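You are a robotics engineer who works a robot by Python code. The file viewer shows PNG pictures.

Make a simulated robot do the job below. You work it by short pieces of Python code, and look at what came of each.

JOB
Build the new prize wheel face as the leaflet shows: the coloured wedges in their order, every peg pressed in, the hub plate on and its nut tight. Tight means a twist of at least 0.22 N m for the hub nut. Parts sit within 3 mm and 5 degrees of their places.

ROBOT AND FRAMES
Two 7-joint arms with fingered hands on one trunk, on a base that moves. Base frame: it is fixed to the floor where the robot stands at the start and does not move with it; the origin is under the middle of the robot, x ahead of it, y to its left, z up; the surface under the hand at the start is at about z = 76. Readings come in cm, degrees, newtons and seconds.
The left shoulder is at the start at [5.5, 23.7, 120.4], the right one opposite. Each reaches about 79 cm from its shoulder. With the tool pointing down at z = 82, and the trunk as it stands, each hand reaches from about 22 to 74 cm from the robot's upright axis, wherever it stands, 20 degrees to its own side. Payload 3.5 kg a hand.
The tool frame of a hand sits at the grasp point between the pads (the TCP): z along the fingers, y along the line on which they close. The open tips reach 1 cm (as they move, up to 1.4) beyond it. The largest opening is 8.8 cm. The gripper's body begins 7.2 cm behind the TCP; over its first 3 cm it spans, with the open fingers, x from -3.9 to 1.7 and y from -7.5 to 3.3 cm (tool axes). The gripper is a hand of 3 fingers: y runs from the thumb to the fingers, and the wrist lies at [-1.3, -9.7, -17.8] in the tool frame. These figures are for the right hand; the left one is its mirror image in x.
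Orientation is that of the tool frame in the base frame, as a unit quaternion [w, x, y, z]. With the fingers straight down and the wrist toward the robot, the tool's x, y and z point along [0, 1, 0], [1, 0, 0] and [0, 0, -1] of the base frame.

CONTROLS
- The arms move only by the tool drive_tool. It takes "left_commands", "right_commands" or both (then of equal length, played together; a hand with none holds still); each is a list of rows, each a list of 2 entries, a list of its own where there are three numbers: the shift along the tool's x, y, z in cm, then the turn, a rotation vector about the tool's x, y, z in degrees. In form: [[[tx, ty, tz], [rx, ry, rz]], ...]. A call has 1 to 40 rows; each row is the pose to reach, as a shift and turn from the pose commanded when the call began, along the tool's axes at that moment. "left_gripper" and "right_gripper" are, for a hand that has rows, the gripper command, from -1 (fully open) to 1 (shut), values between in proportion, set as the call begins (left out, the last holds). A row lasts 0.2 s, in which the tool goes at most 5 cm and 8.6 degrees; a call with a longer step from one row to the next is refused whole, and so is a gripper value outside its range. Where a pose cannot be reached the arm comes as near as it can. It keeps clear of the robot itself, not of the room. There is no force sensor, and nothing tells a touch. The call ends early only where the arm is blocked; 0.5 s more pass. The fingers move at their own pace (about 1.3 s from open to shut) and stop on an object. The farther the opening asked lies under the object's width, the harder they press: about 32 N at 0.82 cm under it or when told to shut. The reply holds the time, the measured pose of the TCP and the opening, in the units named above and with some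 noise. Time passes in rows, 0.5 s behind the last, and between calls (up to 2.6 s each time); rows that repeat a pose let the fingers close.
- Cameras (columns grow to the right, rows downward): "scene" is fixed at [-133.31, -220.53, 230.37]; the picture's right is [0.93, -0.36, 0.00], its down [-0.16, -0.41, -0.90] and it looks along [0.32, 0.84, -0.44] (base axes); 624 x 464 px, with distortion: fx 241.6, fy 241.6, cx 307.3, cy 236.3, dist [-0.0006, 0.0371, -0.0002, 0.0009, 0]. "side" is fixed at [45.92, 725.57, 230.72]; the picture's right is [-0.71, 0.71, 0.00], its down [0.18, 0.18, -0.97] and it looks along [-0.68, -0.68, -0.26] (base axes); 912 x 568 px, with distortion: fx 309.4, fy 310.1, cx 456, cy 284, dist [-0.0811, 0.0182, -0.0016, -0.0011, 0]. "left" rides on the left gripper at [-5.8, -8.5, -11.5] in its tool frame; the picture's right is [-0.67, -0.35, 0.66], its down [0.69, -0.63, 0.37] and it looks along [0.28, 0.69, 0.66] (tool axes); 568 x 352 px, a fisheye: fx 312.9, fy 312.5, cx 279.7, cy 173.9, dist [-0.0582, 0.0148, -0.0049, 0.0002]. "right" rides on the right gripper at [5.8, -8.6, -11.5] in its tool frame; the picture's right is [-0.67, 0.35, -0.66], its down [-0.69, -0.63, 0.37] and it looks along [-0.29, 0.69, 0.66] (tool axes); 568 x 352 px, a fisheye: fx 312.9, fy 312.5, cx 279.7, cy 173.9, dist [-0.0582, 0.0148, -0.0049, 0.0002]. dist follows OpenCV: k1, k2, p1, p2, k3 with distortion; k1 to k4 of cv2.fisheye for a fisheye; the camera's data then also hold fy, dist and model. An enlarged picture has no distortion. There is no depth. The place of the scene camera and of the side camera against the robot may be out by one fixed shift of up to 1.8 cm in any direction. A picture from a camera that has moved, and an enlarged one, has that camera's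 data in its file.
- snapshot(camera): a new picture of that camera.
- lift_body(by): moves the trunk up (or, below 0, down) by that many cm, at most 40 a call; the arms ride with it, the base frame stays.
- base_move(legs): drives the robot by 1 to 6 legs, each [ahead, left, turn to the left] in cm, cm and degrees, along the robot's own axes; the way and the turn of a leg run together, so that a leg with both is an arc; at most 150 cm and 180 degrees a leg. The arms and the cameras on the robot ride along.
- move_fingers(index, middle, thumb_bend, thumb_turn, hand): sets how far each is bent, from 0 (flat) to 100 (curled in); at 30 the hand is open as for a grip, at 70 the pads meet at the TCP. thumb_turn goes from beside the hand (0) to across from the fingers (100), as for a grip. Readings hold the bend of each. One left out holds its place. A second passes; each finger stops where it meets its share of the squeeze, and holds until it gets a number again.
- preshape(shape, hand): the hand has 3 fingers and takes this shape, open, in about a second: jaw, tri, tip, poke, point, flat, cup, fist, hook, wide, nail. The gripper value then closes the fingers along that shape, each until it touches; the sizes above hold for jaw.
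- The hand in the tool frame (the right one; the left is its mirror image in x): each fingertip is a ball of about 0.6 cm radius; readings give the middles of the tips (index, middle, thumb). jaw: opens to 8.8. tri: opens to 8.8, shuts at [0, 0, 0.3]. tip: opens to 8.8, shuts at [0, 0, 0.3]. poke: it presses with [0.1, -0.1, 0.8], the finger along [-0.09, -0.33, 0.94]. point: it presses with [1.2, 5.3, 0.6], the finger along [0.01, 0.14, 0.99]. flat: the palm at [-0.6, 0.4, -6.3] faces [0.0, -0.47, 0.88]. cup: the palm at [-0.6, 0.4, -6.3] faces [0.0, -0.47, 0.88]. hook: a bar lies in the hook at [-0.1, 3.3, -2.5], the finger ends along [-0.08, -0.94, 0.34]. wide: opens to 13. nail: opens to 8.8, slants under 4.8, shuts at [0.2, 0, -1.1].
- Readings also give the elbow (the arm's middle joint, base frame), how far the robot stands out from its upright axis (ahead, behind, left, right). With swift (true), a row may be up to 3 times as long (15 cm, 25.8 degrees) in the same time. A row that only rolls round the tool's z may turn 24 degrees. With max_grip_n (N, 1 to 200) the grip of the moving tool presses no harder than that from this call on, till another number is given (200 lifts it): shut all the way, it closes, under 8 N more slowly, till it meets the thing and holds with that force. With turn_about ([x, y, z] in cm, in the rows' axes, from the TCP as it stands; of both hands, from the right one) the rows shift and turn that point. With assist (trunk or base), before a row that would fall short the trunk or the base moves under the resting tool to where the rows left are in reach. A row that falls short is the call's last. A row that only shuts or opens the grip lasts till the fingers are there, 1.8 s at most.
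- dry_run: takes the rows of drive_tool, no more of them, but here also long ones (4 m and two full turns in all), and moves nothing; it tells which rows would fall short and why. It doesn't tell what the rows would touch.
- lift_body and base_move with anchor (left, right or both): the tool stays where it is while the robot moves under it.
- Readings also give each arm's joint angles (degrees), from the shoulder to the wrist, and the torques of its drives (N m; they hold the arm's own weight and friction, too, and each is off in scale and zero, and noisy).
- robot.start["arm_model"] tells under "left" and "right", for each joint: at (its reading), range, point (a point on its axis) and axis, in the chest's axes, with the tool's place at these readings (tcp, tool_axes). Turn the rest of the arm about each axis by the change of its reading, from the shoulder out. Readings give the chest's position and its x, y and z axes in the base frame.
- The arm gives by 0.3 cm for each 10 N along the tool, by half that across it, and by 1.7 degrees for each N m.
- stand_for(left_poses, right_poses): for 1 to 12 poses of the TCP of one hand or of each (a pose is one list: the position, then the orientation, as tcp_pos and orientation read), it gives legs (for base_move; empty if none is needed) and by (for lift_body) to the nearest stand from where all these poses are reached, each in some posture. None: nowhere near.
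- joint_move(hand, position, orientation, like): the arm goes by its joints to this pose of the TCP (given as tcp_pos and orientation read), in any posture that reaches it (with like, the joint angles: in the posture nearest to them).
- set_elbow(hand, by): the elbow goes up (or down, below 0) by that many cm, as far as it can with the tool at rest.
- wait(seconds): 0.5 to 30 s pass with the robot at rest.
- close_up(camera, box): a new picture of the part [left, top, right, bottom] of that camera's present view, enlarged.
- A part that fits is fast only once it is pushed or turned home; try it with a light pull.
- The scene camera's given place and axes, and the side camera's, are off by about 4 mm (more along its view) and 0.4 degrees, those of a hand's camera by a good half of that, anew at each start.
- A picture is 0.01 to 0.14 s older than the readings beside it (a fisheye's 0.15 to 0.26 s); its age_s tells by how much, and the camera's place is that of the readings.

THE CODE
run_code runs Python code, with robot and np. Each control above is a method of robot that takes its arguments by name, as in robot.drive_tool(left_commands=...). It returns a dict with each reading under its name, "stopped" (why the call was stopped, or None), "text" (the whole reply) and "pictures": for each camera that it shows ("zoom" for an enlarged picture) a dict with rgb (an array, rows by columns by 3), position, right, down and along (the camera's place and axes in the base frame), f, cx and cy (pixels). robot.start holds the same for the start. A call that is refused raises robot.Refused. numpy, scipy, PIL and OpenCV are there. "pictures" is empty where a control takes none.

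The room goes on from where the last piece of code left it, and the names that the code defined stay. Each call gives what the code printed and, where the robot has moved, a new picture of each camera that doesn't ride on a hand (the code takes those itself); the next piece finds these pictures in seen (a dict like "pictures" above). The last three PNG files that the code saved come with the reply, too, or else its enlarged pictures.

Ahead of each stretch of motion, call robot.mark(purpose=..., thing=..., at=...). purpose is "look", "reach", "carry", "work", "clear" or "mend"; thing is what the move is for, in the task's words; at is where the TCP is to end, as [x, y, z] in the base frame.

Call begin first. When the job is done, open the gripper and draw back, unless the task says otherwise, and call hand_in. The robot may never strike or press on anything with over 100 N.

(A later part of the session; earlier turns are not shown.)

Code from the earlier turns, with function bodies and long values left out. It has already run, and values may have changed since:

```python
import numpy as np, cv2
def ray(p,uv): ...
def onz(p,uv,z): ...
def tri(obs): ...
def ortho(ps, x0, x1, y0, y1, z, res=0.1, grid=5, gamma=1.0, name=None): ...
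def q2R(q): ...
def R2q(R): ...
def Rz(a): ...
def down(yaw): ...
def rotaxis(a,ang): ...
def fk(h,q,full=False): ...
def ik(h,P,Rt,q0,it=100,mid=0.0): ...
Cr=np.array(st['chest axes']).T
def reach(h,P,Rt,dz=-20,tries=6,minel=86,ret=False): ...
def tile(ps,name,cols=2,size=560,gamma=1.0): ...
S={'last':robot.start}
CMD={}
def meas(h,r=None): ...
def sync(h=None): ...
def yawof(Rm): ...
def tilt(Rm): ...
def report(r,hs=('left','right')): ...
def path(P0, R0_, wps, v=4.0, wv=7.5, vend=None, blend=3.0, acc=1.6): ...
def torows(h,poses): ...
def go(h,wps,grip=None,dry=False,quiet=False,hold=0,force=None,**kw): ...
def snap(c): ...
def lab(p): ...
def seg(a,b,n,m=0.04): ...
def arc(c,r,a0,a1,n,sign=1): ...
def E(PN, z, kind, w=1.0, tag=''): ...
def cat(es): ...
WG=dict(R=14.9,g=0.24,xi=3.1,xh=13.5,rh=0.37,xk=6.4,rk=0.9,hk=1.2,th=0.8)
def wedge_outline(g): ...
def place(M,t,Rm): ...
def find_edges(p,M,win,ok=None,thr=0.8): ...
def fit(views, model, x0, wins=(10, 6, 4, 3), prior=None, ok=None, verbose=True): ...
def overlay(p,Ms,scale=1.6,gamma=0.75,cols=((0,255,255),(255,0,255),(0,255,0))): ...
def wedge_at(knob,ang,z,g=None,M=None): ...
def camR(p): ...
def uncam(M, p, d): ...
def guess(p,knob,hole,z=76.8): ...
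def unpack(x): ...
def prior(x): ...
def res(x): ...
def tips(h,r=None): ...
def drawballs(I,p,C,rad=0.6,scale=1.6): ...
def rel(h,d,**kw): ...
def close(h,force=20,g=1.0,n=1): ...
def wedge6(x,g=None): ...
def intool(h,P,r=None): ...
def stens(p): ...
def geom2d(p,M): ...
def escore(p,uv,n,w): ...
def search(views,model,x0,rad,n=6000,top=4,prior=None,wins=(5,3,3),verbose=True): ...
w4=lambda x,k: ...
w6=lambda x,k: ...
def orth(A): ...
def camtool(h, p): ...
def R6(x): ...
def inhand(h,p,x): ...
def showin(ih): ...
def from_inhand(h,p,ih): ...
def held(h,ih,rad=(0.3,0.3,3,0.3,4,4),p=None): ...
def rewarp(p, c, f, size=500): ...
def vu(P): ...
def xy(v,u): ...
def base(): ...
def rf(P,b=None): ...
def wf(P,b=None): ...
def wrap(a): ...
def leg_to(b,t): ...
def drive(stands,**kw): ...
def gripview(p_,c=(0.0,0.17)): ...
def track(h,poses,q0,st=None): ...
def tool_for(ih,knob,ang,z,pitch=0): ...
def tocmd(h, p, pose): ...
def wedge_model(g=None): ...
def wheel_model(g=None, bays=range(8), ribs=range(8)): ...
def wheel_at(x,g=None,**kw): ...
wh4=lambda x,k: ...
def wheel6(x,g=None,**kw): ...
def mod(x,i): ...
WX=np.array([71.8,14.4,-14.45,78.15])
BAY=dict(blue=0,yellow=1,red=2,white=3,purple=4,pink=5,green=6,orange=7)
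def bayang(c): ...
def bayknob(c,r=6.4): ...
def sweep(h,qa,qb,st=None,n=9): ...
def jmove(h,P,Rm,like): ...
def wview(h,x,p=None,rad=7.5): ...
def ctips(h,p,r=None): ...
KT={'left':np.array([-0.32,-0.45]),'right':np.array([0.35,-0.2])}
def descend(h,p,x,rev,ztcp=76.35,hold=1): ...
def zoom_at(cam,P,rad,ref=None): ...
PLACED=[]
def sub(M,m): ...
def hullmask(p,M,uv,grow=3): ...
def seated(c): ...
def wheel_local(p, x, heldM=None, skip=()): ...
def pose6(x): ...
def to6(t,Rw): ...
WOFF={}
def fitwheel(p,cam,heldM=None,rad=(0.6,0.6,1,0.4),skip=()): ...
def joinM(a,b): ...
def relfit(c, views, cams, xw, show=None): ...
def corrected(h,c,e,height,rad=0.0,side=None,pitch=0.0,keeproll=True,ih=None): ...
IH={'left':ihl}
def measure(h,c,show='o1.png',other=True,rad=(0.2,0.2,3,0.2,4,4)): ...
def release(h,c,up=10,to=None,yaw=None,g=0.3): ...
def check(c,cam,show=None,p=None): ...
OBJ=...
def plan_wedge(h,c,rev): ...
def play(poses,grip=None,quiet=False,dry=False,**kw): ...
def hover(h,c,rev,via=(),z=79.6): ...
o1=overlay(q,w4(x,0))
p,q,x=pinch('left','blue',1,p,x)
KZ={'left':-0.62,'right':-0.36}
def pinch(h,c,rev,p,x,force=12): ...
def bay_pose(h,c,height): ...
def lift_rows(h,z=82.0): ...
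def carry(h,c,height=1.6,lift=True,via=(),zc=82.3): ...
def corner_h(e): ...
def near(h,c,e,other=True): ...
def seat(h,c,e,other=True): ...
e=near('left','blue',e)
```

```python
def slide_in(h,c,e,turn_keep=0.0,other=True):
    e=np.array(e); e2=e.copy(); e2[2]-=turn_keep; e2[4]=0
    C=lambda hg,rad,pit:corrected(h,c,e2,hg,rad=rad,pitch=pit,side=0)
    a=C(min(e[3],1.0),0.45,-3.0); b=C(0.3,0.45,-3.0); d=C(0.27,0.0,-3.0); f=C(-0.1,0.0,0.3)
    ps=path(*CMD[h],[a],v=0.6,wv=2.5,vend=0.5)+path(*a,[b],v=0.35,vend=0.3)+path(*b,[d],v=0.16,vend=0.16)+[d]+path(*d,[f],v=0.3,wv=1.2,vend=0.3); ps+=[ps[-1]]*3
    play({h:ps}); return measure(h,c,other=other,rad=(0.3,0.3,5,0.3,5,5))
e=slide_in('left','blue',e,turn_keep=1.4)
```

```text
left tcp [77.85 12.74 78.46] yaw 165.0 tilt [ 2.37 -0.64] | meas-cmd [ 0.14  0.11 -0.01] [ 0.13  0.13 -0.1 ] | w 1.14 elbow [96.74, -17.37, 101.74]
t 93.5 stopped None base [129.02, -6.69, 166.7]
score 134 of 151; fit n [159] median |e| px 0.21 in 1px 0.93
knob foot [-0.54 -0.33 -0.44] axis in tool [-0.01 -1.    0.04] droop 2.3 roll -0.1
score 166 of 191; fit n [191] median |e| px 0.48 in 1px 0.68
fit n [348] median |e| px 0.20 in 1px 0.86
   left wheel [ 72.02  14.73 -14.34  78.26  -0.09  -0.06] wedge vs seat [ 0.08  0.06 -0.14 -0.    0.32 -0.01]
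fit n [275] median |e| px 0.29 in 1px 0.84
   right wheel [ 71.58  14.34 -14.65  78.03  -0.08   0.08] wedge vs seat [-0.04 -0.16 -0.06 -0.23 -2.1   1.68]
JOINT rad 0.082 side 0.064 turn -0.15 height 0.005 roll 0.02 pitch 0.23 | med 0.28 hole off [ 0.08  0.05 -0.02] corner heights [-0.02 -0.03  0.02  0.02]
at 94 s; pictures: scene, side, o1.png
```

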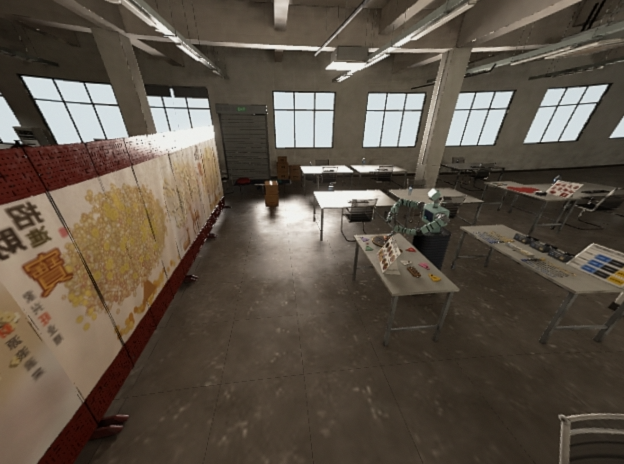

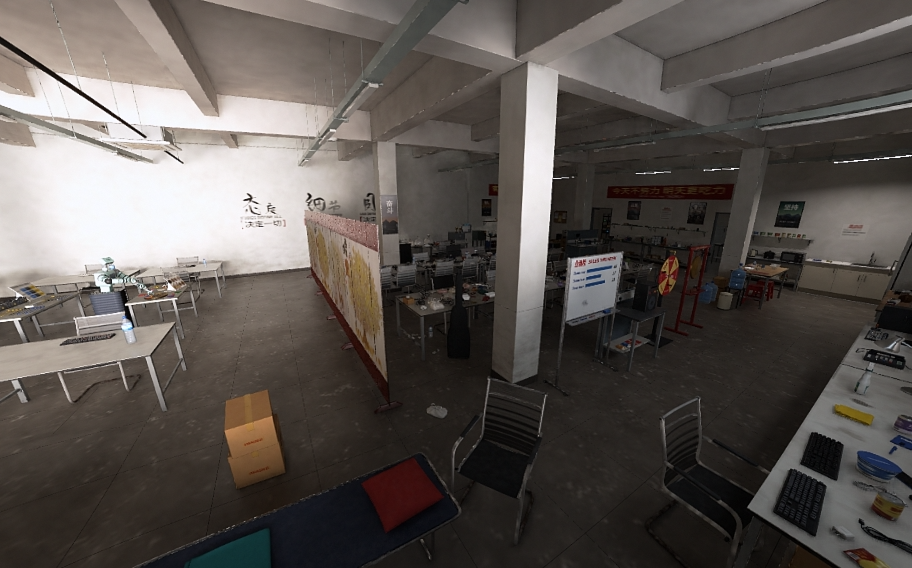

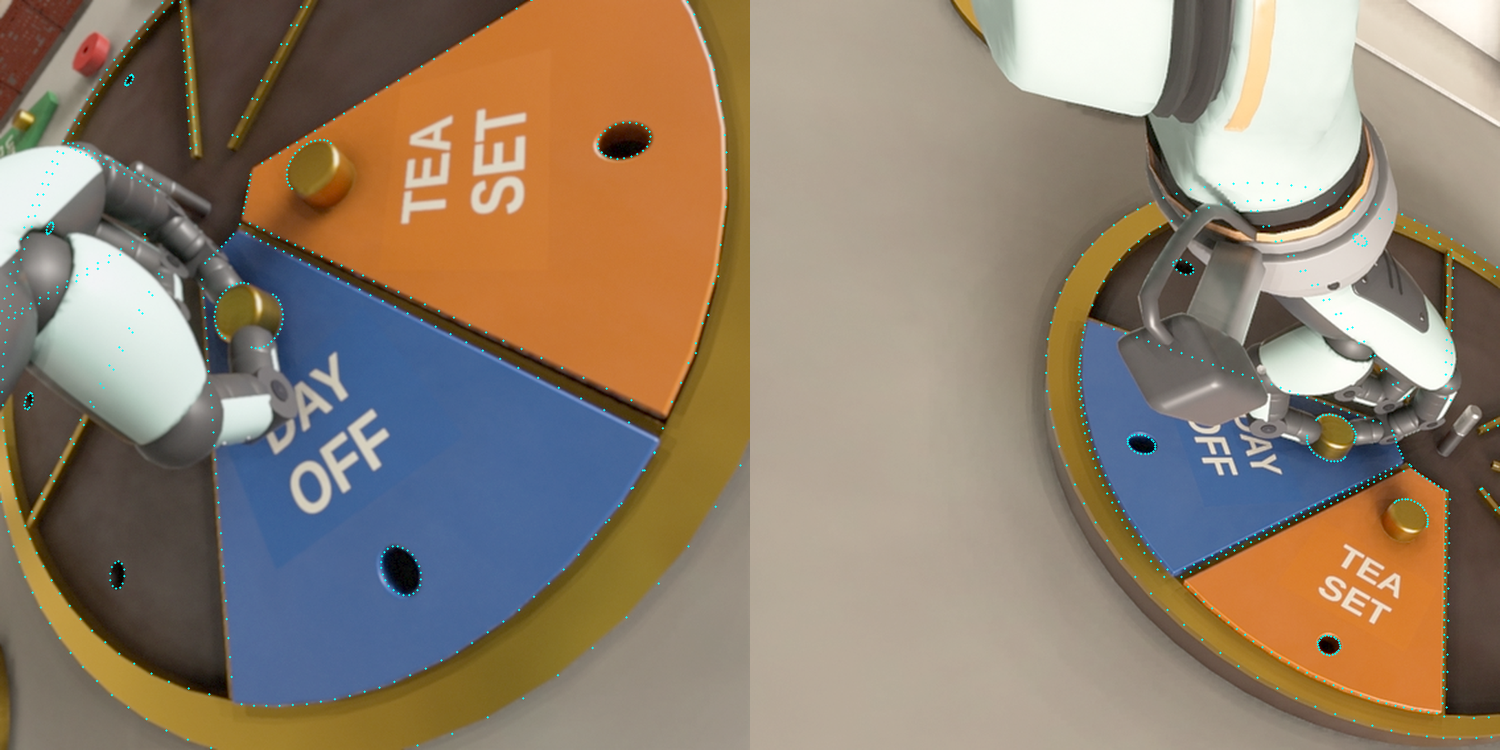

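```python
def trim(h,c,e):
    if max(abs(e[0]),abs(e[1]))>0.055:
        d=Rz(bayang(c))@[-0.8*e[0],-0.8*e[1],0]; play({h:[(CMD[h][0]+d,CMD[h][1])]},quiet=True)
trim('left','blue',e)
bN=np.r_[xy(126,-8),166]; y=OBJ['yellow']
pre=rf([y[0],y[1],87],bN); print(pre)
r=release('left','blue wedge',to=wf(pre),yaw=y[2]+180-166+base()[2])
def check(c,cam,show=None,p=None):
    k=bayknob(c); x0=np.array([k[0],k[1],bayang(c),WX[3]+0.8,0,0]); x0[[0,1,3]]+=(WOFF.get(cam,WX)-WX)[[0,1,3]]
    q=wview(cam,x0,p,rad=11); y,Ml=fitwheel(q,cam,wedge6(x0),skip=(c,)); t,Rm=pose6(y)
    Sw=seated(c); Sw=sub(Sw,Sw['tag']!='foot'); Rb=Rz(-45*BAY[c]); kk=Rb@[6.4,0,WG['th']+0.02]
    def mod(x,i):
        d,Rd=pose6(x); D=Rb@Rd@Rb.T; return place(Sw,t+Rm@(kk+Rb@d-D@kk),Rm@D)
    x=search([q],mod,np.zeros(6),[0.3,0.3,1.5,0.3,1,1],prior=lambda x:x[3:]/[0.3,2,2]); print(c,'rad,side,turn,height,roll,pitch',x)
    if show: overlay(q,mod(x,0),1.2).save(show)
    return x
check('blue','right','o2.png'); PLACED.append('blue')
robot.mark(purpose='reach',thing='yellow wedge',at=[y[0],y[1],76.35])
r=drive([(126,-8,166)])
plan_wedge('left','yellow',1) if 0 else None
p,q,x=hover('left','yellow',1); o1=overlay(q,w4(x,0))
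assert abs(x[3]-77.0)<0.35 and np.hypot(x[0]-70.8,x[1]+69.1)<0.9
p,q,x=pinch('left','yellow',1,p,x)
tile([o1,overlay(q,w4(x,0)),gripview(q,(0.05,0.17))],'o1.png',size=520,cols=3)
```

```text
[40.59 41.92 87.  ]
left tcp [ 79.98 -38.22  86.87] yaw 91.1 tilt [-0.11 -0.  ] | meas-cmd [ 0.1  -0.07 -0.13] [-0.    0.11  0.15] | w 3.04 elbow [105.16, -55.44, 114.26]
t 100.1 stopped None base [129.02, -6.69, 166.7]
fit n [339] median |e| px 0.22 in 1px 0.92
score 145 of 146; fit n [158] median |e| px 0.22 in 1px 0.97
blue rad,side,turn,height,roll,pitch [ 0.04  0.03 -0.23 -0.04 -0.54  0.39]
legs [[1.01, 32.72, -0.7]]
at v,u [125.21  -9.14] heading 165.6 stopped None t 102.8
left tcp [ 70.42 -68.62  79.8 ] yaw 90.5 tilt [-0.    0.23] | meas-cmd [-0.06  0.03  0.2 ] [0.23 0.   0.16] | w 3.02 elbow [94.7, -85.5, 109.45]
t 104.3 stopped None base [119.28, -39.14, 165.6]
[21.4, 71.0, -36.5, 79.9, 134.5, -69.0, -67.5]
score 155 of 178; fit n [187] median |e| px 0.14 in 1px 0.91
[ 70.56 -69.01 -89.64  77.09]
left tcp [ 70.13 -68.74  76.48] yaw 90.0 tilt [-0.11 -0.23] | meas-cmd [-0.07  0.17  0.2 ] [-0.    0.09 -0.2 ] | w 3.02 elbow [94.38, -84.2, 106.92]
t 105.4 stopped None base [119.28, -39.14, 165.6]
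left tcp [ 70.12 -68.76  76.46] yaw 90.0 tilt [-0.11 -0.23] | meas-cmd [-0.08  0.15  0.18] [-0.    0.09 -0.2 ] | w 1.29 elbow [94.26, -84.32, 107.37]
t 106.9 stopped None base [119.28, -39.14, 165.6]
[[-0.28, 1.1, -1.09], [0.73, -0.28, -4.38], [-0.18, -1.55, -1.17]]
score 134 of 154; fit n [161] median |e| px 0.23 in 1px 0.93
[ 70.75 -68.98 -90.71  77.07]
knob foot [-0.48 -0.35 -0.62] axis in tool [ 0.01 -1.    0.  ] droop 0.2 roll -0.1
at 107 s; pictures: scene, side, o2.png, o1.png
```

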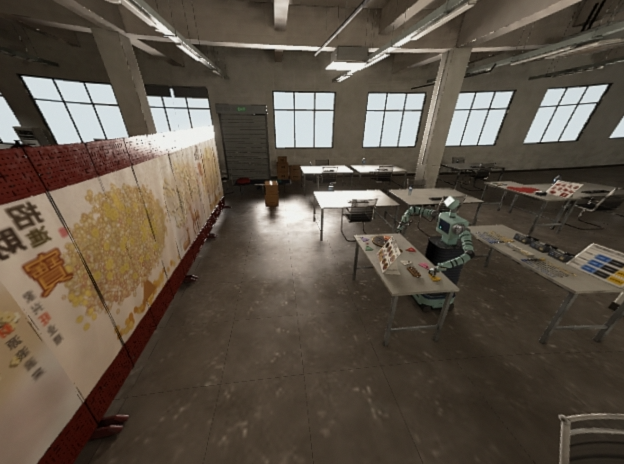

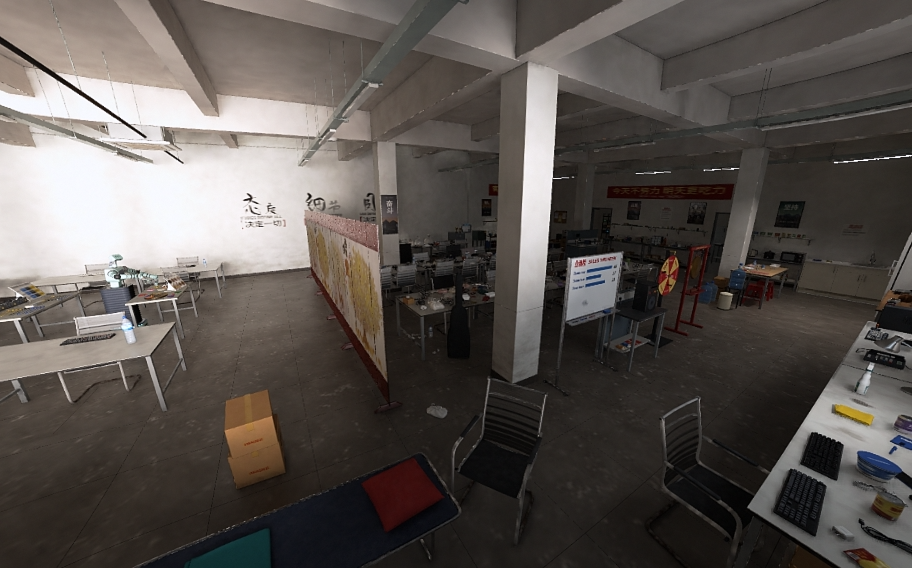

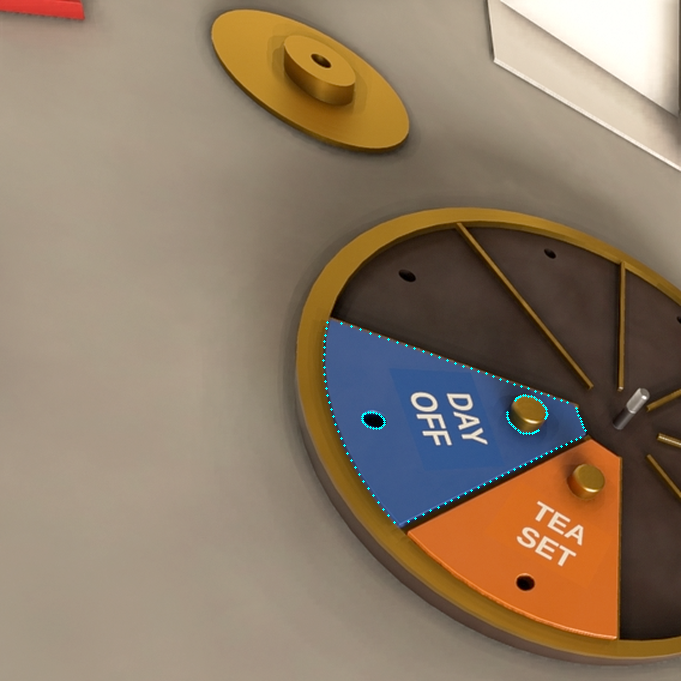

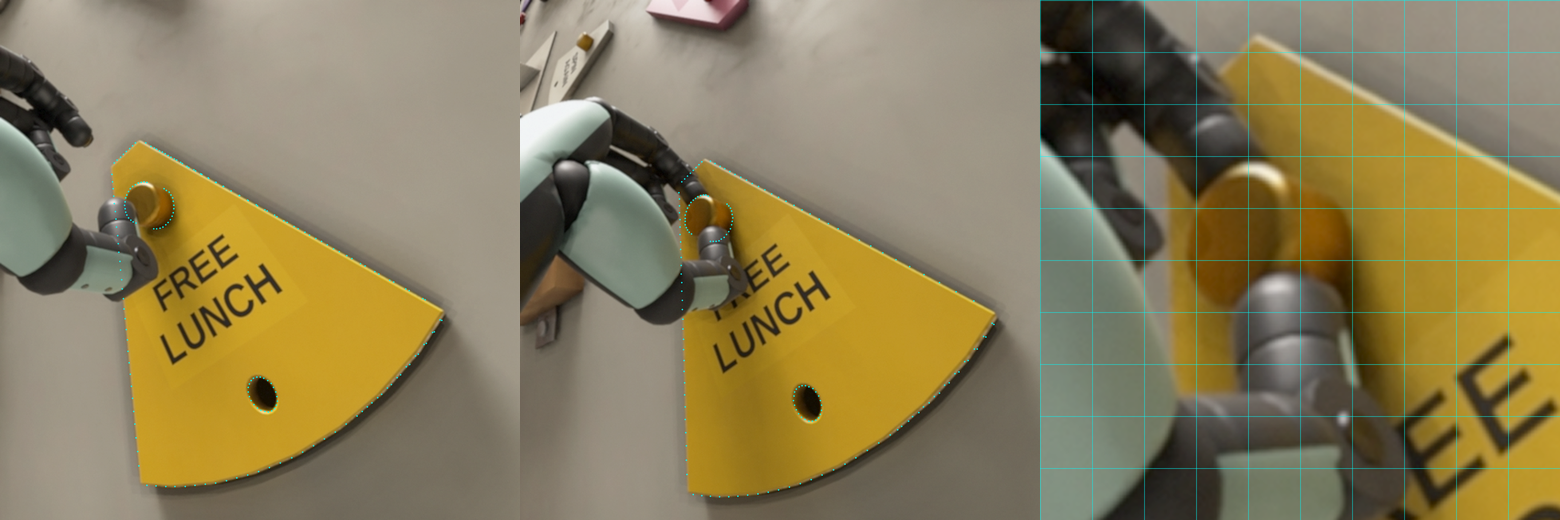

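```python
def ikat(h,P,yaw,stand,dz=0,seed=None,Rt=None):
    b=np.r_[xy(stand[0],stand[1]),stand[2]]; Pr=rf(P,b); Rr=Rz(-b[2])@(down(yaw) if Rt is None else Rt)
    C=np.array([0.3,-0.0,119.4+dz]); best=None
    for q0 in ([seed] if seed is not None else [[55,40,-58,80,60,-60,50],[40,70,-55,90,110,-55,-30]]):
        q,e=ik(h,Cr.T@(Pr-C),Cr.T@Rr,q0,it=40)
        if best is None or e<best[1]: best=(q,e)
        if e<0.1: break
    return best[0].round(0),round(best[1],1),Pr.round(0)
tasks=[('Yplace',np.r_[bayknob('yellow'),78.4],bayang('yellow')-180),('Rpick',OBJ['red'][:2]+[76.4],OBJ['red'][2]-180),('Rplace',np.r_[bayknob('red'),78.4],bayang('red')-180),('Wpick',OBJ['white'][:2]+[76.4],OBJ['white'][2]),('Wplace',np.r_[bayknob('white'),78.4],bayang('white'))]
for dz in(0,-12):
  for stand in((125,35,166),(125,42,166),(127,30,151)):
    print(dz,stand)
    for n,P,yw in tasks: print('   ',n,*ikat('left',P,yw,stand,dz))
```

```text
0 (125, 35, 166)
    Yplace [ 54.  36. -65.  77.  69. -46.  19.] 0.0 [54.  8. 78.]
    Rpick [ -3.  48. -26. 121.  30. -71.  68.] 0.0 [36. 28. 76.]
    Rplace [ 70.  12. -53.  11. 127. -79. -74.] 0.4 [59. 10. 78.]
    Wpick [ 33.  65. -49.  50. 113. -31. -21.] 0.0 [51. 56. 76.]
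    Wplace [ 73.  -5. -53.  11.  38. -74. 111.] 0.2 [63.  8. 78.]
0 (125, 42, 166)
    Yplace [ 51.  44. -64.  79.  77. -43.   8.] 0.0 [54. 15. 78.]
    Rpick [ -8.  56. -19. 116.  36. -58.  59.] 0.0 [36. 35. 76.]
    Rplace [ 68.  19. -52.  11. 131. -84. -78.] 0.3 [59. 17. 78.]
    Wpick [ 41.  55. -39.  17. 130. -47. -50.] 1.1 [51. 63. 76.]
    Wplace [ 62.  12. -50.  40.  39. -87. 114.] 0.0 [63. 15. 78.]
0 (127, 30, 151)
    Yplace [ 46.  47. -60.  86.  59. -47.  36.] 0.0 [54. 18. 78.]
    Rpick [-21.  16.  -1. 126.  24. -77.  45.] 0.0 [31. 32. 76.]
    Rplace [ 55.  36. -52.  47. 121. -69. -56.] 0.0 [57. 21. 78.]
    Wpick [  8.  80. -42.  70. 102. -15.  -1.] 0.0 [38. 63. 76.]
    Wplace [ 60.  14. -46.  40.  41. -96. 126.] 0.0 [62. 20. 78.]
-12 (125, 35, 166)
    Yplace [ 61.  44. -59.  92.  78. -62.  30.] 0.0 [54.  8. 78.]
    Rpick [  24.   40.   -6.   90.   91. -112.   49.] 15.4 [36. 28. 76.]
    Rplace [ 70.  30. -53.  49. 126. -84. -45.] 0.0 [59. 10. 78.]
    Wpick [ 35.  82. -47.  71. 108. -39.   0.] 0.0 [51. 56. 76.]
    Wplace [  71.   11.  -47.   51.   53. -112.  125.] 0.0 [63.  8. 78.]
-12 (125, 42, 166)
    Yplace [ 58.  53. -57.  94.  85. -58.  20.] 0.0 [54. 15. 78.]
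    Rpick [ 12.  58.  -5.  90. 100. -85.  27.] 13.2 [36. 35. 76.]
    Rplace [ 67.  37. -52.  50. 130. -89. -49.] 0.0 [59. 17. 78.]
    Wpick [ 37.  75. -41.  48. 123. -50. -22.] 0.0 [51. 63. 76.]
    Wplace [  66.   21.  -47.   62.   56. -113.  123.] 0.0 [63. 15. 78.]
-12 (127, 30, 151)
    Yplace [ 54.  56. -55. 101.  73. -63.  43.] 0.0 [54. 18. 78.]
    Rpick [  15.   54.   -7.   90.   99. -102.   53.] 18.4 [31. 32. 76.]
    Rplace [ 61.  48. -52.  67. 124. -75. -37.] 0.0 [57. 21. 78.]
    Wpick [-13.  69.  16.  85.  86. -57.  15.] 0.0 [38. 63. 76.]
    Wplace [  63.   23.  -42.   62.   60. -125.  137.] 0.0 [62. 20. 78.]
at 107 s; pictures: none, as the robot has not moved
```

```python
k=bayknob('yellow'); robot.mark(purpose='carry',thing='yellow wedge',at=[float(k[0]),float(k[1]),78.5])
ps,up=lift_rows('left',83); ps+=path(*ps[-1],[(up+[0,0,0]+np.r_[xy(2,5),0],None)],v=2.2,acc=0.7,vend=0.6); play({'left':ps})
IH['left'],x6,q=held('left',IH['left'],rad=(0.4,0.4,8,0.4,7,7)); assert x6[3]>82.5
r=drive([(127,30,151)]); print(vu(CMD['left'][0]))
T,Rt=bay_pose('left','yellow',1.6); go('left',[(np.r_[T[:2],82.3],Rt),(T,Rt)],dry=True)
carry('left','yellow',lift=False)
e=measure('left','yellow',rad=(0.4,0.4,8,0.4,7,7))
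```

```text
left tcp [ 73.46 -64.53  83.09] yaw 90.0 tilt [-0.23 -0.34] | meas-cmd [0.11 0.01 0.09] [-0.12  0.2  -0.2 ] | w 1.22 elbow [95.41, -87.1, 112.2]
t 109.0 stopped None base [119.28, -39.14, 165.6]
score 134 of 154; fit n [161] median |e| px 0.18 in 1px 0.93
knob foot [-0.43 -0.34 -0.54] axis in tool [ 0.   -1.    0.01] droop 0.7 roll 0.1
legs [[3.47, -39.11, -14.6]]
at v,u [127.77  31.66] heading 151.2 stopped None t 112.0
[80.95  6.4 ]
9 rows: every row is in reach
left tcp [74.55  8.94 79.96] yaw 120.6 tilt [ 0.51 -0.57] | meas-cmd [ 0.04 -0.01 -0.04] [-0.05 -0.05 -0.13] | w 1.22 elbow [90.0, -25.41, 104.69]
t 115.4 stopped None base [131.62, -0.2, 151.2]
[44.4, 47.5, -52.9, 86.2, 65.2, -51.9, 29.1]
score 132 of 151; fit n [157] median |e| px 0.18 in 1px 0.92
knob foot [-0.48 -0.34 -0.61] axis in tool [ 0.02 -1.    0.03] droop 1.9 roll 0.7
score 95 of 176; fit n [130] median |e| px 0.43 in 1px 0.92
fit n [432] median |e| px 0.24 in 1px 0.92
   left wheel [ 72.04  14.6  -14.21  78.3   -0.13  -0.08] wedge vs seat [-0.05 -0.29 -1.49  1.57 -0.3   1.42]
fit n [407] median |e| px 0.24 in 1px 0.98
   right wheel [ 71.34  14.37 -14.37  78.15  -0.11   0.14] wedge vs seat [-0.02 -0.42 -1.24  1.51 -0.53  1.  ]
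JOINT rad -0.045 side -0.290 turn -1.51 height 1.581 roll -0.25 pitch 1.39 | med 0.26 hole off [-0.05 -0.48  1.41] corner heights [1.37 1.43 1.66 1.67]
at 115 s; pictures: scene, side, o1.png
```

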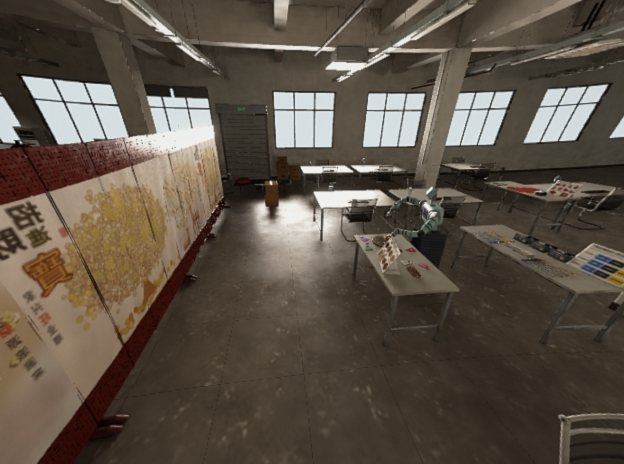

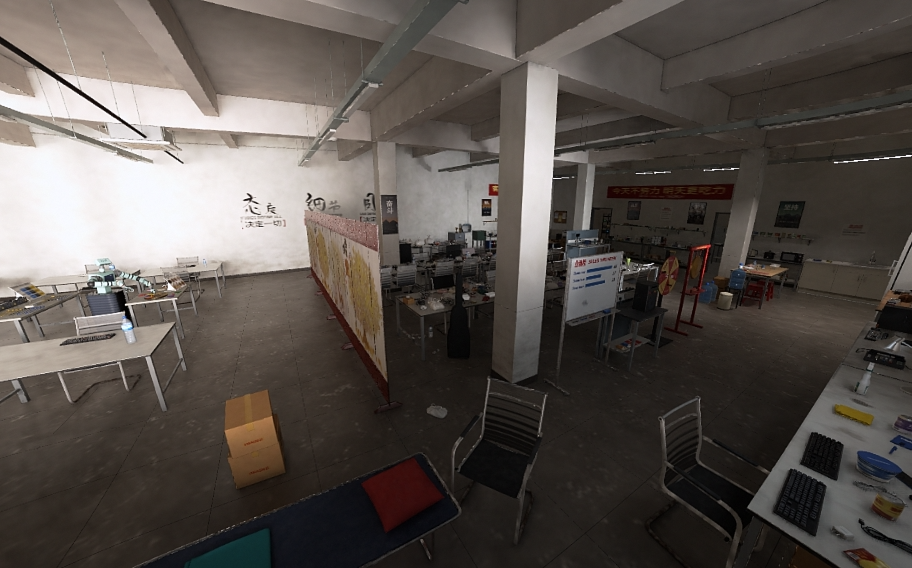

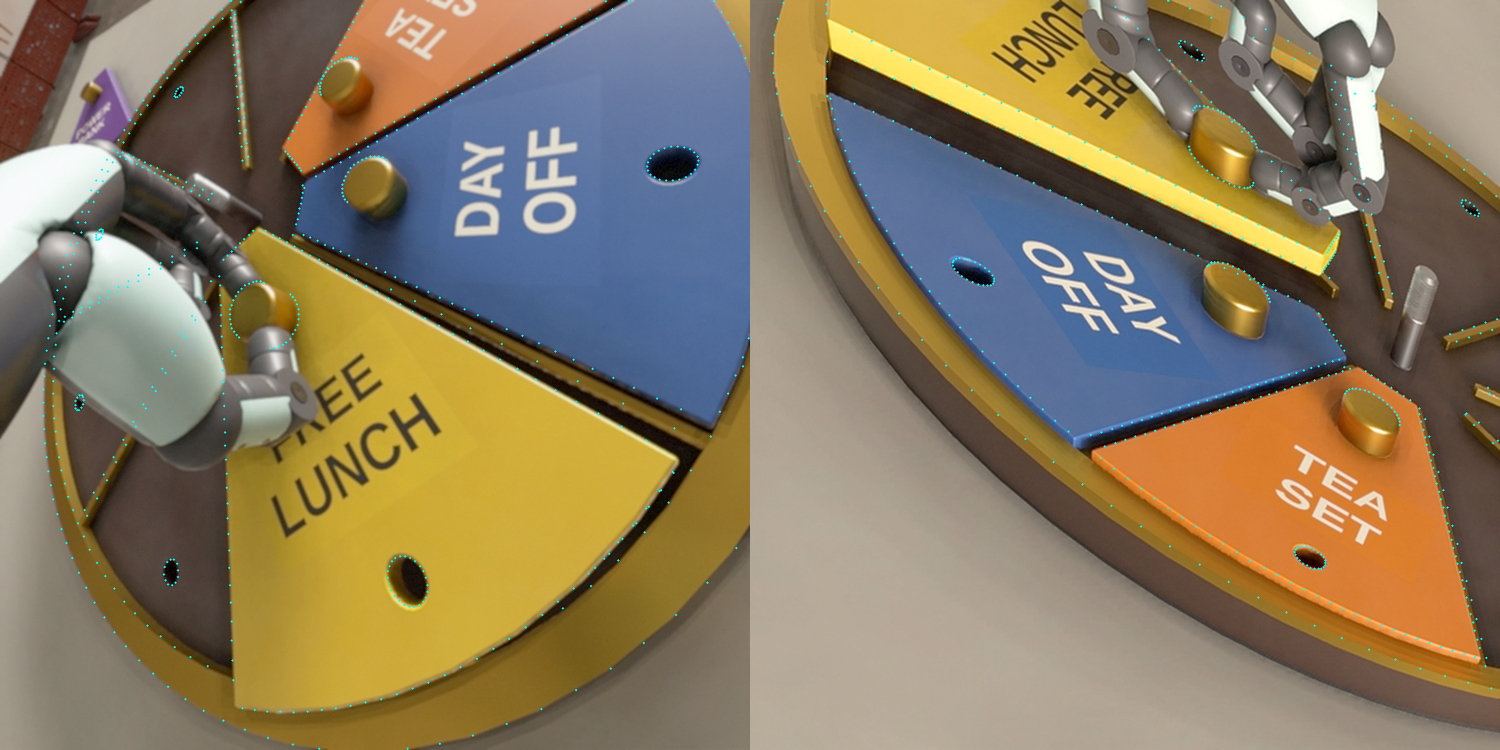

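```python
e=slide_in('left','yellow',e,turn_keep=-0.4)
```

```text
left tcp [74.61  8.94 78.37] yaw 121.8 tilt [ 1.18 -1.21] | meas-cmd [-0.18 -0.1   0.05] [ 0.22 -0.13 -0.04] | w 1.2 elbow [90.54, -25.0, 103.43]
t 118.5 stopped None base [131.62, -0.2, 151.2]
score 132 of 151; fit n [158] median |e| px 0.24 in 1px 0.95
knob foot [-0.48 -0.33 -0.62] axis in tool [ 0.02 -1.    0.03] droop 1.7 roll 0.7
score 106 of 176; fit n [141] median |e| px 0.34 in 1px 0.82
fit n [388] median |e| px 0.24 in 1px 0.89
   left wheel [ 72.21  14.68 -14.32  78.22  -0.17  -0.05] wedge vs seat [ 0.02  0.   -0.2   0.   -0.28  0.28]
fit n [329] median |e| px 0.26 in 1px 0.96
   right wheel [ 71.34  14.38 -14.35  78.16  -0.12   0.12] wedge vs seat [ 0.    0.05  0.22  0.01 -0.69 -0.45]
JOINT rad 0.020 side 0.006 turn -0.18 height -0.009 roll -0.49 pitch 0.18 | med 0.28 hole off [ 0.02 -0.02 -0.03] corner heights [-0.08  0.01 -0.01  0.01]
at 119 s; pictures: scene, side, o1.png
```

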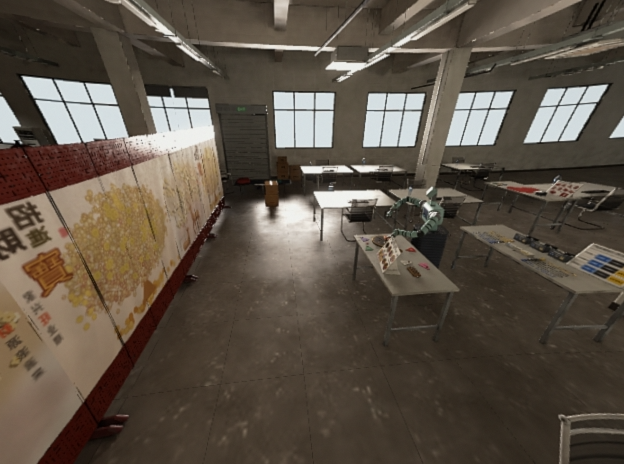

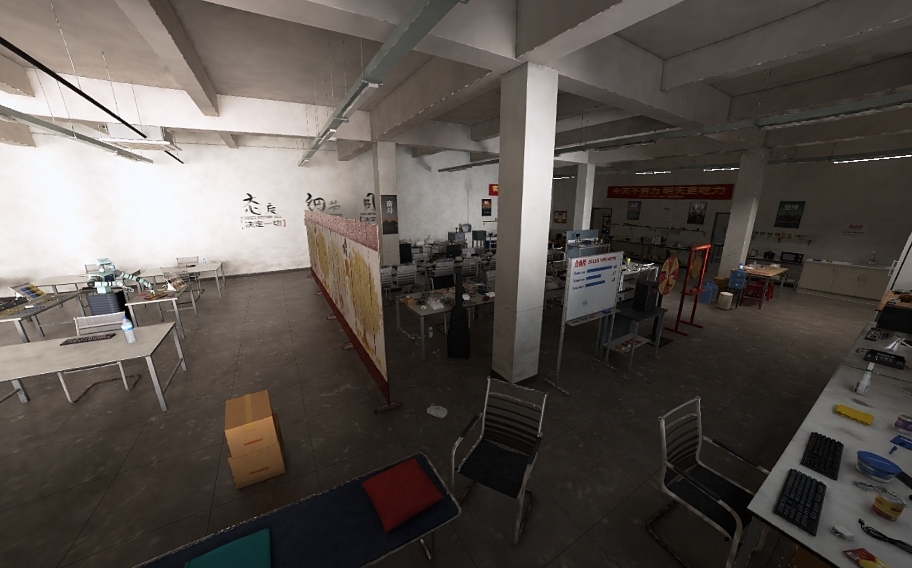

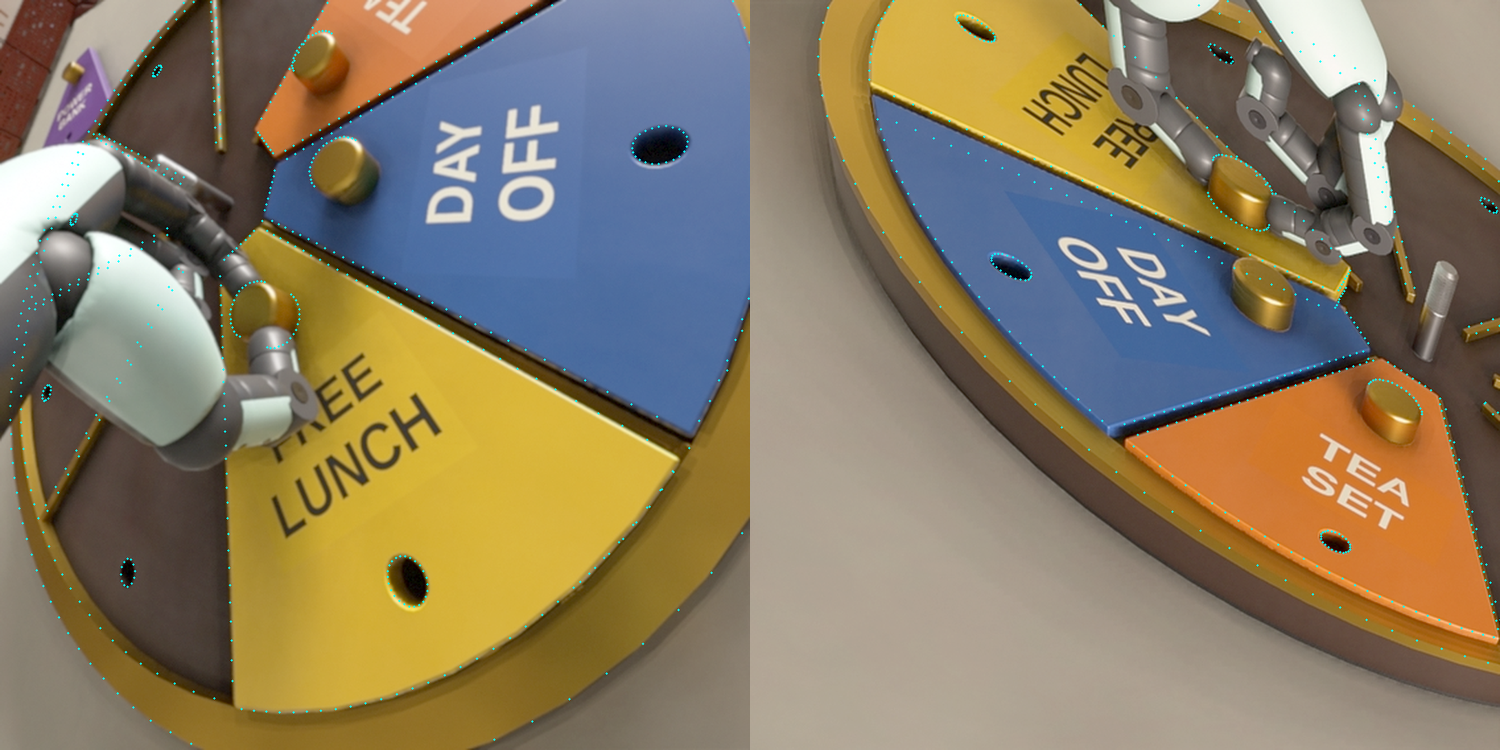

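```python
def let_go(h,c,g=0.3):
    P,Rm=CMD[h]; robot.mark(purpose='clear',thing=c+' wedge',at=[float(P[0]),float(P[1]),float(P[2]+5)]); play({h:[CMD[h]]},{h:g},quiet=True)
    return [(P+[0,0,6.5],None)]
PLACED.append('yellow')
x=OBJ['red']; k=bayknob('red'); P=CMD['left'][0]
wps=[(P+[0,0,6.5],None),([x[0],x[1],84],down(x[2]-180)),([x[0],x[1],76.3],None),([x[0],x[1],82],None),([k[0],k[1],82],down(bayang('red')-180)),([k[0],k[1],78.4],None)]
ps=path(*CMD['left'],wps,v=4.5,wv=8,blend=0.1); r=play({'left':ps},dry=True)
for o in track('left',ps,S['last']['left_joint angles'])[::3]: print(o)
assert 'every row' in r['text']
via=let_go('left','yellow')
p,q,x=hover('left','red',1,via); o1=overlay(q,w4(x,0))
assert abs(x[3]-77.0)<0.35 and np.hypot(x[0]-87.7,x[1]+15)<0.9
p,q,x=pinch('left','red',1,p,x)
tile([o1,overlay(q,w4(x,0)),gripview(q,(0.05,0.17))],'o1.png',size=450,cols=3)
check('yellow','right')
```

```text
25 rows: every row is in reach
(array([ 46.,  46., -53.,  85.,  66., -55.,  32.]), 0.0, array([ 90., -25., 104.]))
(array([ 37.,  60., -48., 110.,  58., -66.,  61.]), 0.01, array([ 92., -33., 106.]))
(array([ 14.,  74., -40., 132.,  42., -76.,  95.]), 0.0, array([ 98., -42., 109.]))
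(array([  0.,  70., -42., 127.,  23., -73., 107.]), 0.01, array([103., -44., 107.]))
(array([  9.,  77., -42., 130.,  34., -66.,  93.]), 0.0, array([ 99., -43., 110.]))
(array([ 28.,  75., -53., 116.,  49., -46.,  57.]), 0.01, array([ 95., -39., 111.]))
(array([ 49.,  68., -68.,  96.,  86., -35.,   4.]), 0.01, array([ 90., -33., 112.]))
(array([ 57.,  50., -63.,  66., 123., -57., -43.]), 0.02, array([ 88., -24., 109.]))
(array([ 60.,  36., -59.,  39., 130., -68., -62.]), 0.01, array([ 88., -17., 107.]))
left tcp [ 87.38 -15.24  79.41] yaw 168.0 tilt [0.18 0.14] | meas-cmd [ 0.19 -0.02 -0.19] [ 0.14 -0.18  0.18] | w 2.88 elbow [102.68, -44.59, 108.52]
t 123.2 stopped None base [131.62, -0.2, 151.2]
[-2.4, 73.4, -37.5, 130.9, 26.5, -73.3, 106.5]
score 146 of 157; fit n [166] median |e| px 0.22 in 1px 0.92
[ 87.62 -14.6  -12.25  77.  ]
left tcp [ 86.99 -15.05  76.31] yaw 167.9 tilt [0.09 0.07] | meas-cmd [ 0.03 -0.09 -0.14] [ 0.26 -0.17  0.23] | w 2.88 elbow [103.14, -43.31, 106.42]
t 124.2 stopped None base [131.62, -0.2, 151.2]
left tcp [ 86.99 -15.02  76.34] yaw 168.0 tilt [0.11 0.23] | meas-cmd [ 0.03 -0.06 -0.11] [ 0.43 -0.18  0.3 ] | w 1.65 elbow [103.14, -43.31, 106.42]
t 125.1 stopped None base [131.62, -0.2, 151.2]
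[[-0.3, 1.08, -1.09], [0.7, -0.29, -3.97], [-0.2, -2.03, -1.2]]
score 136 of 154; fit n [160] median |e| px 0.20 in 1px 0.94
[ 87.35 -14.64 -12.43  76.89]
knob foot [-0.32 -0.46 -0.6 ] axis in tool [ 0.01 -1.    0.  ] droop 0.0 roll 0.2
fit n [383] median |e| px 0.22 in 1px 0.98
score 120 of 146; fit n [140] median |e| px 0.23 in 1px 0.87
yellow rad,side,turn,height,roll,pitch [-0.01  0.08  0.08  0.02 -0.48 -0.05]
at 125 s; pictures: scene, side, o1.png
```

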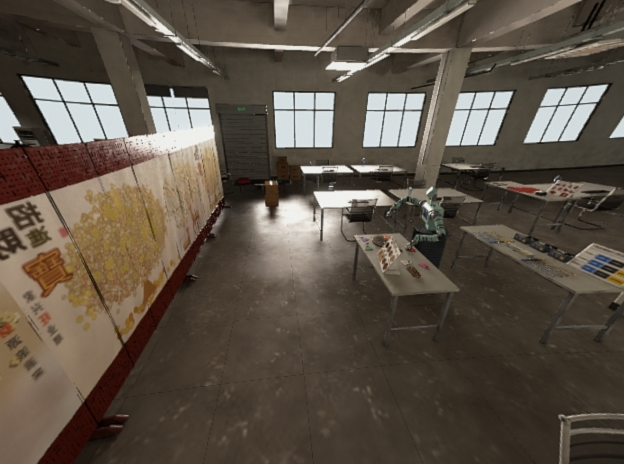

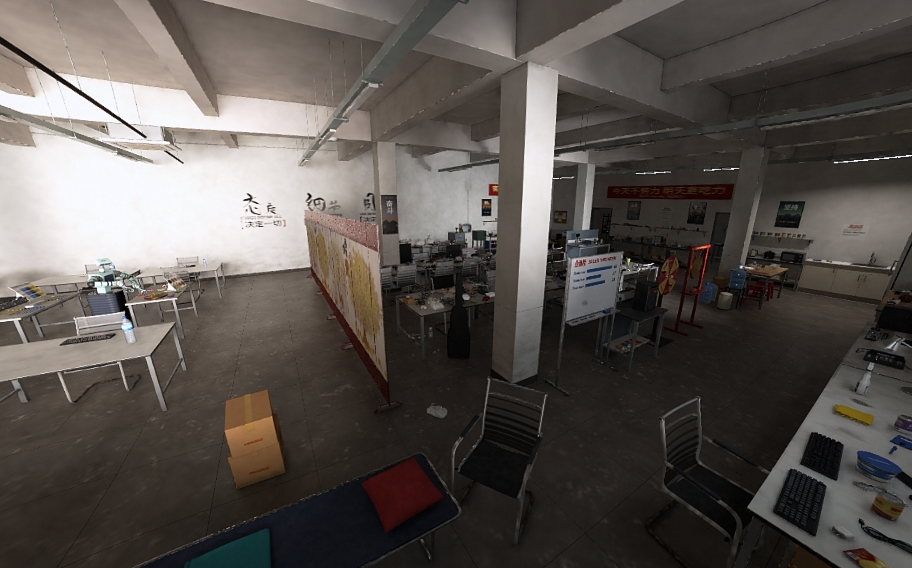

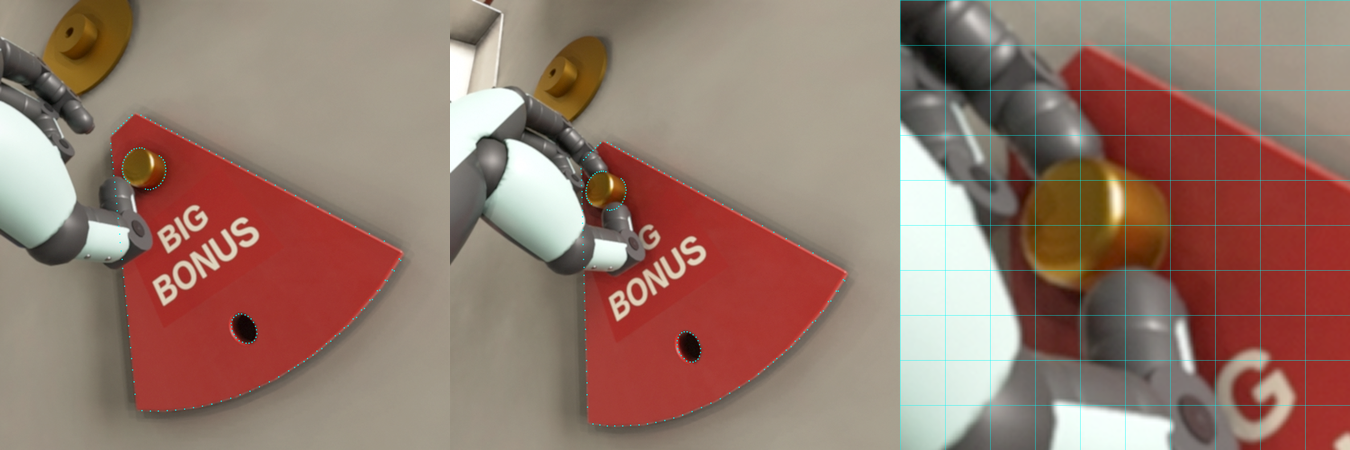

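```python
carry('left','red')
e=measure('left','red',rad=(0.4,0.4,8,0.4,7,7),show='o2.png')
assert abs(e[0])<0.6 and abs(e[1])<0.6 and abs(e[2])<5 and e[3]>1.0 and abs(e[4])<4
ax=IH['left'][1][:,0]; print('yaw in hand',np.degrees(np.arctan2(ax[0],abs(ax[1]))))
```

```text
left tcp [69.91  8.77 80.15] yaw 75.8 tilt [0.16 0.33] | meas-cmd [-0.07 -0.01  0.1 ] [ 0.42  0.05 -0.11] | w 0.79 elbow [88.0, -17.82, 107.17]
t 131.1 stopped None base [131.62, -0.2, 151.2]
[58.2, 37.8, -55.3, 45.2, 126.3, -69.5, -56.7]
score 135 of 159; fit n [165] median |e| px 0.39 in 1px 0.86
knob foot [-0.44 -0.51 -0.46] axis in tool [-0.13 -0.99 -0.  ] droop -0.2 roll -0.1
score 61 of 176; fit n [80] median |e| px 0.21 in 1px 0.94
fit n [429] median |e| px 0.20 in 1px 0.94
   left wheel [ 71.94  14.49 -14.34  78.21  -0.14  -0.03] wedge vs seat [ 0.01 -0.08  7.68  1.56  0.25  0.15]
fit n [387] median |e| px 0.23 in 1px 0.98
   right wheel [ 71.21  14.3  -14.43  78.04  -0.13   0.2 ] wedge vs seat [-0.96  0.75  6.49  2.33  1.62  1.39]
JOINT rad 0.023 side -0.063 turn 7.50 height 1.614 roll 0.50 pitch 0.38 | med 0.23 hole off [-0.04  0.86  1.58] corner heights [1.63 1.52 1.64 1.62]
Traceback (most recent call last):
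  File "code63", line 4, in <module>
    assert abs(e[0])<0.6 and abs(e[1])<0.6 and abs(e[2])<5 and e[3]>1.0 and abs(e[4])<4
           ^^^^^^^^^^^^^^^^^^^^^^^^^^^^^^^^^^^^^^^^^^^^^^^^^^^^^^^^^^^^^^^^^^^^^^^^^^^^
AssertionError
at 131 s; pictures: scene, side, o2.png
```

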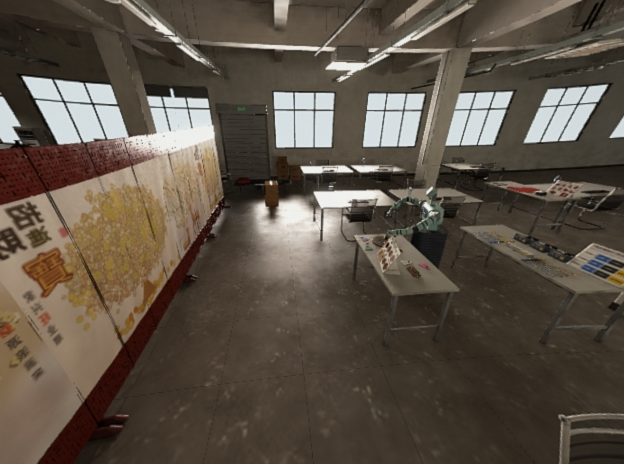

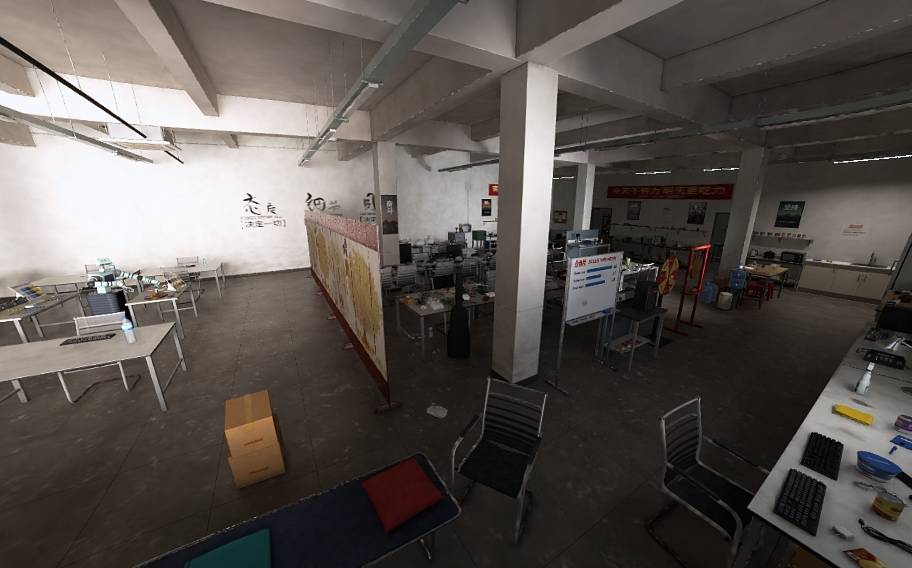

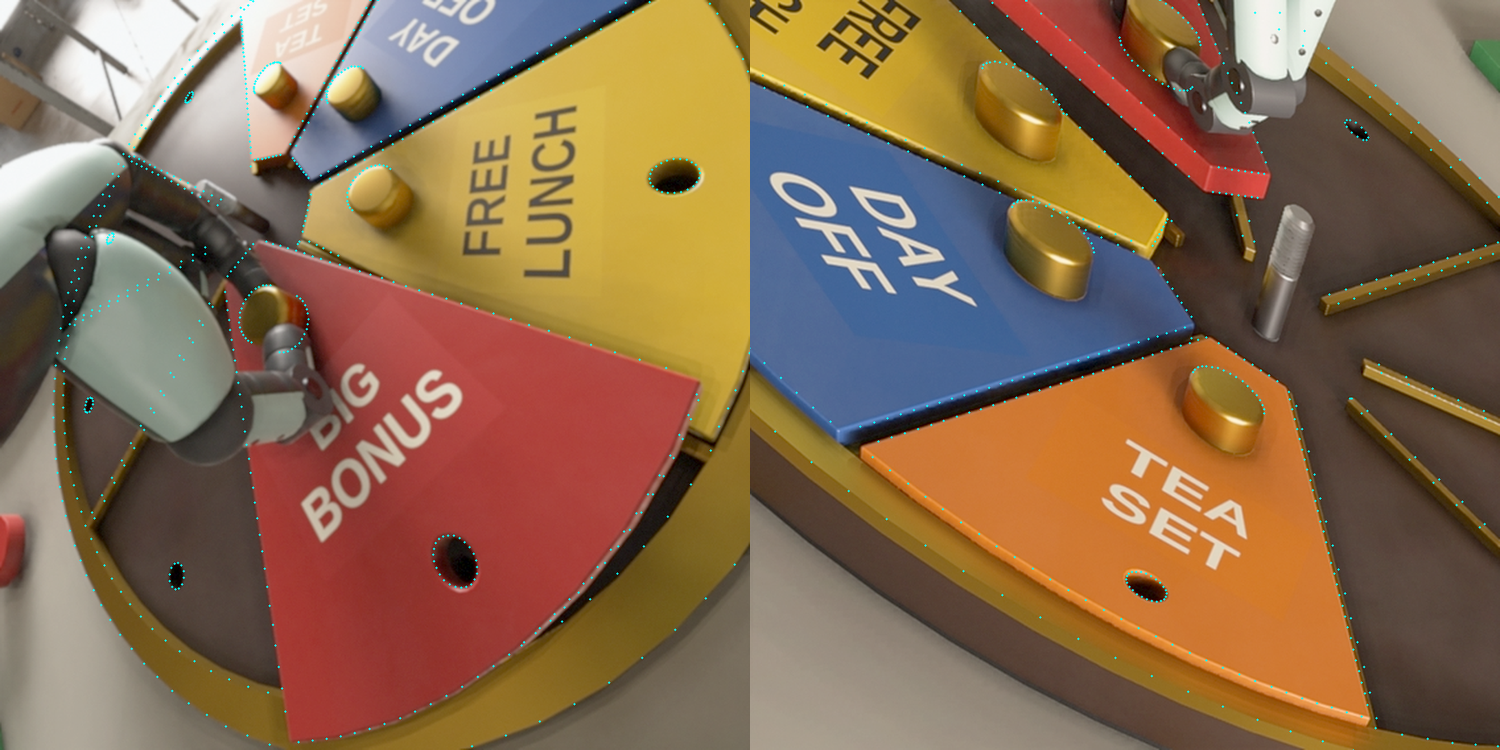

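```python
e2=e.copy(); e2[4]=0
go('left',[corrected('left','red',e2,1.25,rad=0.3,side=0,pitch=-2)],v=0.7,wv=2.5,vend=0.3,hold=3)
e=measure('left','red',rad=(0.3,0.3,8,0.3,5,5),other=False,show=None)
```

```text
left tcp [70.01  8.5  79.61] yaw 68.4 tilt [-0.68 -2.32] | meas-cmd [-0.03 -0.01 -0.06] [0.09 0.22 0.07] | w 0.79 elbow [87.97, -15.45, 107.54]
t 132.6 stopped None base [131.62, -0.2, 151.2]
score 140 of 158; fit n [163] median |e| px 0.19 in 1px 0.94
knob foot [-0.4  -0.52 -0.49] axis in tool [-0.06 -1.   -0.01] droop -0.8 roll -0.4
fit n [492] median |e| px 0.17 in 1px 0.96
   left wheel [ 72.02  14.43 -14.24  78.25   0.05  -0.15] wedge vs seat [ 0.24 -0.02 -3.67  1.1   0.22 -3.26]
JOINT rad 0.235 side -0.020 turn -3.67 height 1.099 roll 0.22 pitch -3.28 | med 0.18 hole off [ 0.21 -0.48  1.5 ] corner heights [1.57 1.49 0.91 0.9 ]
at 133 s; pictures: scene, side, 324_zoom.png
```

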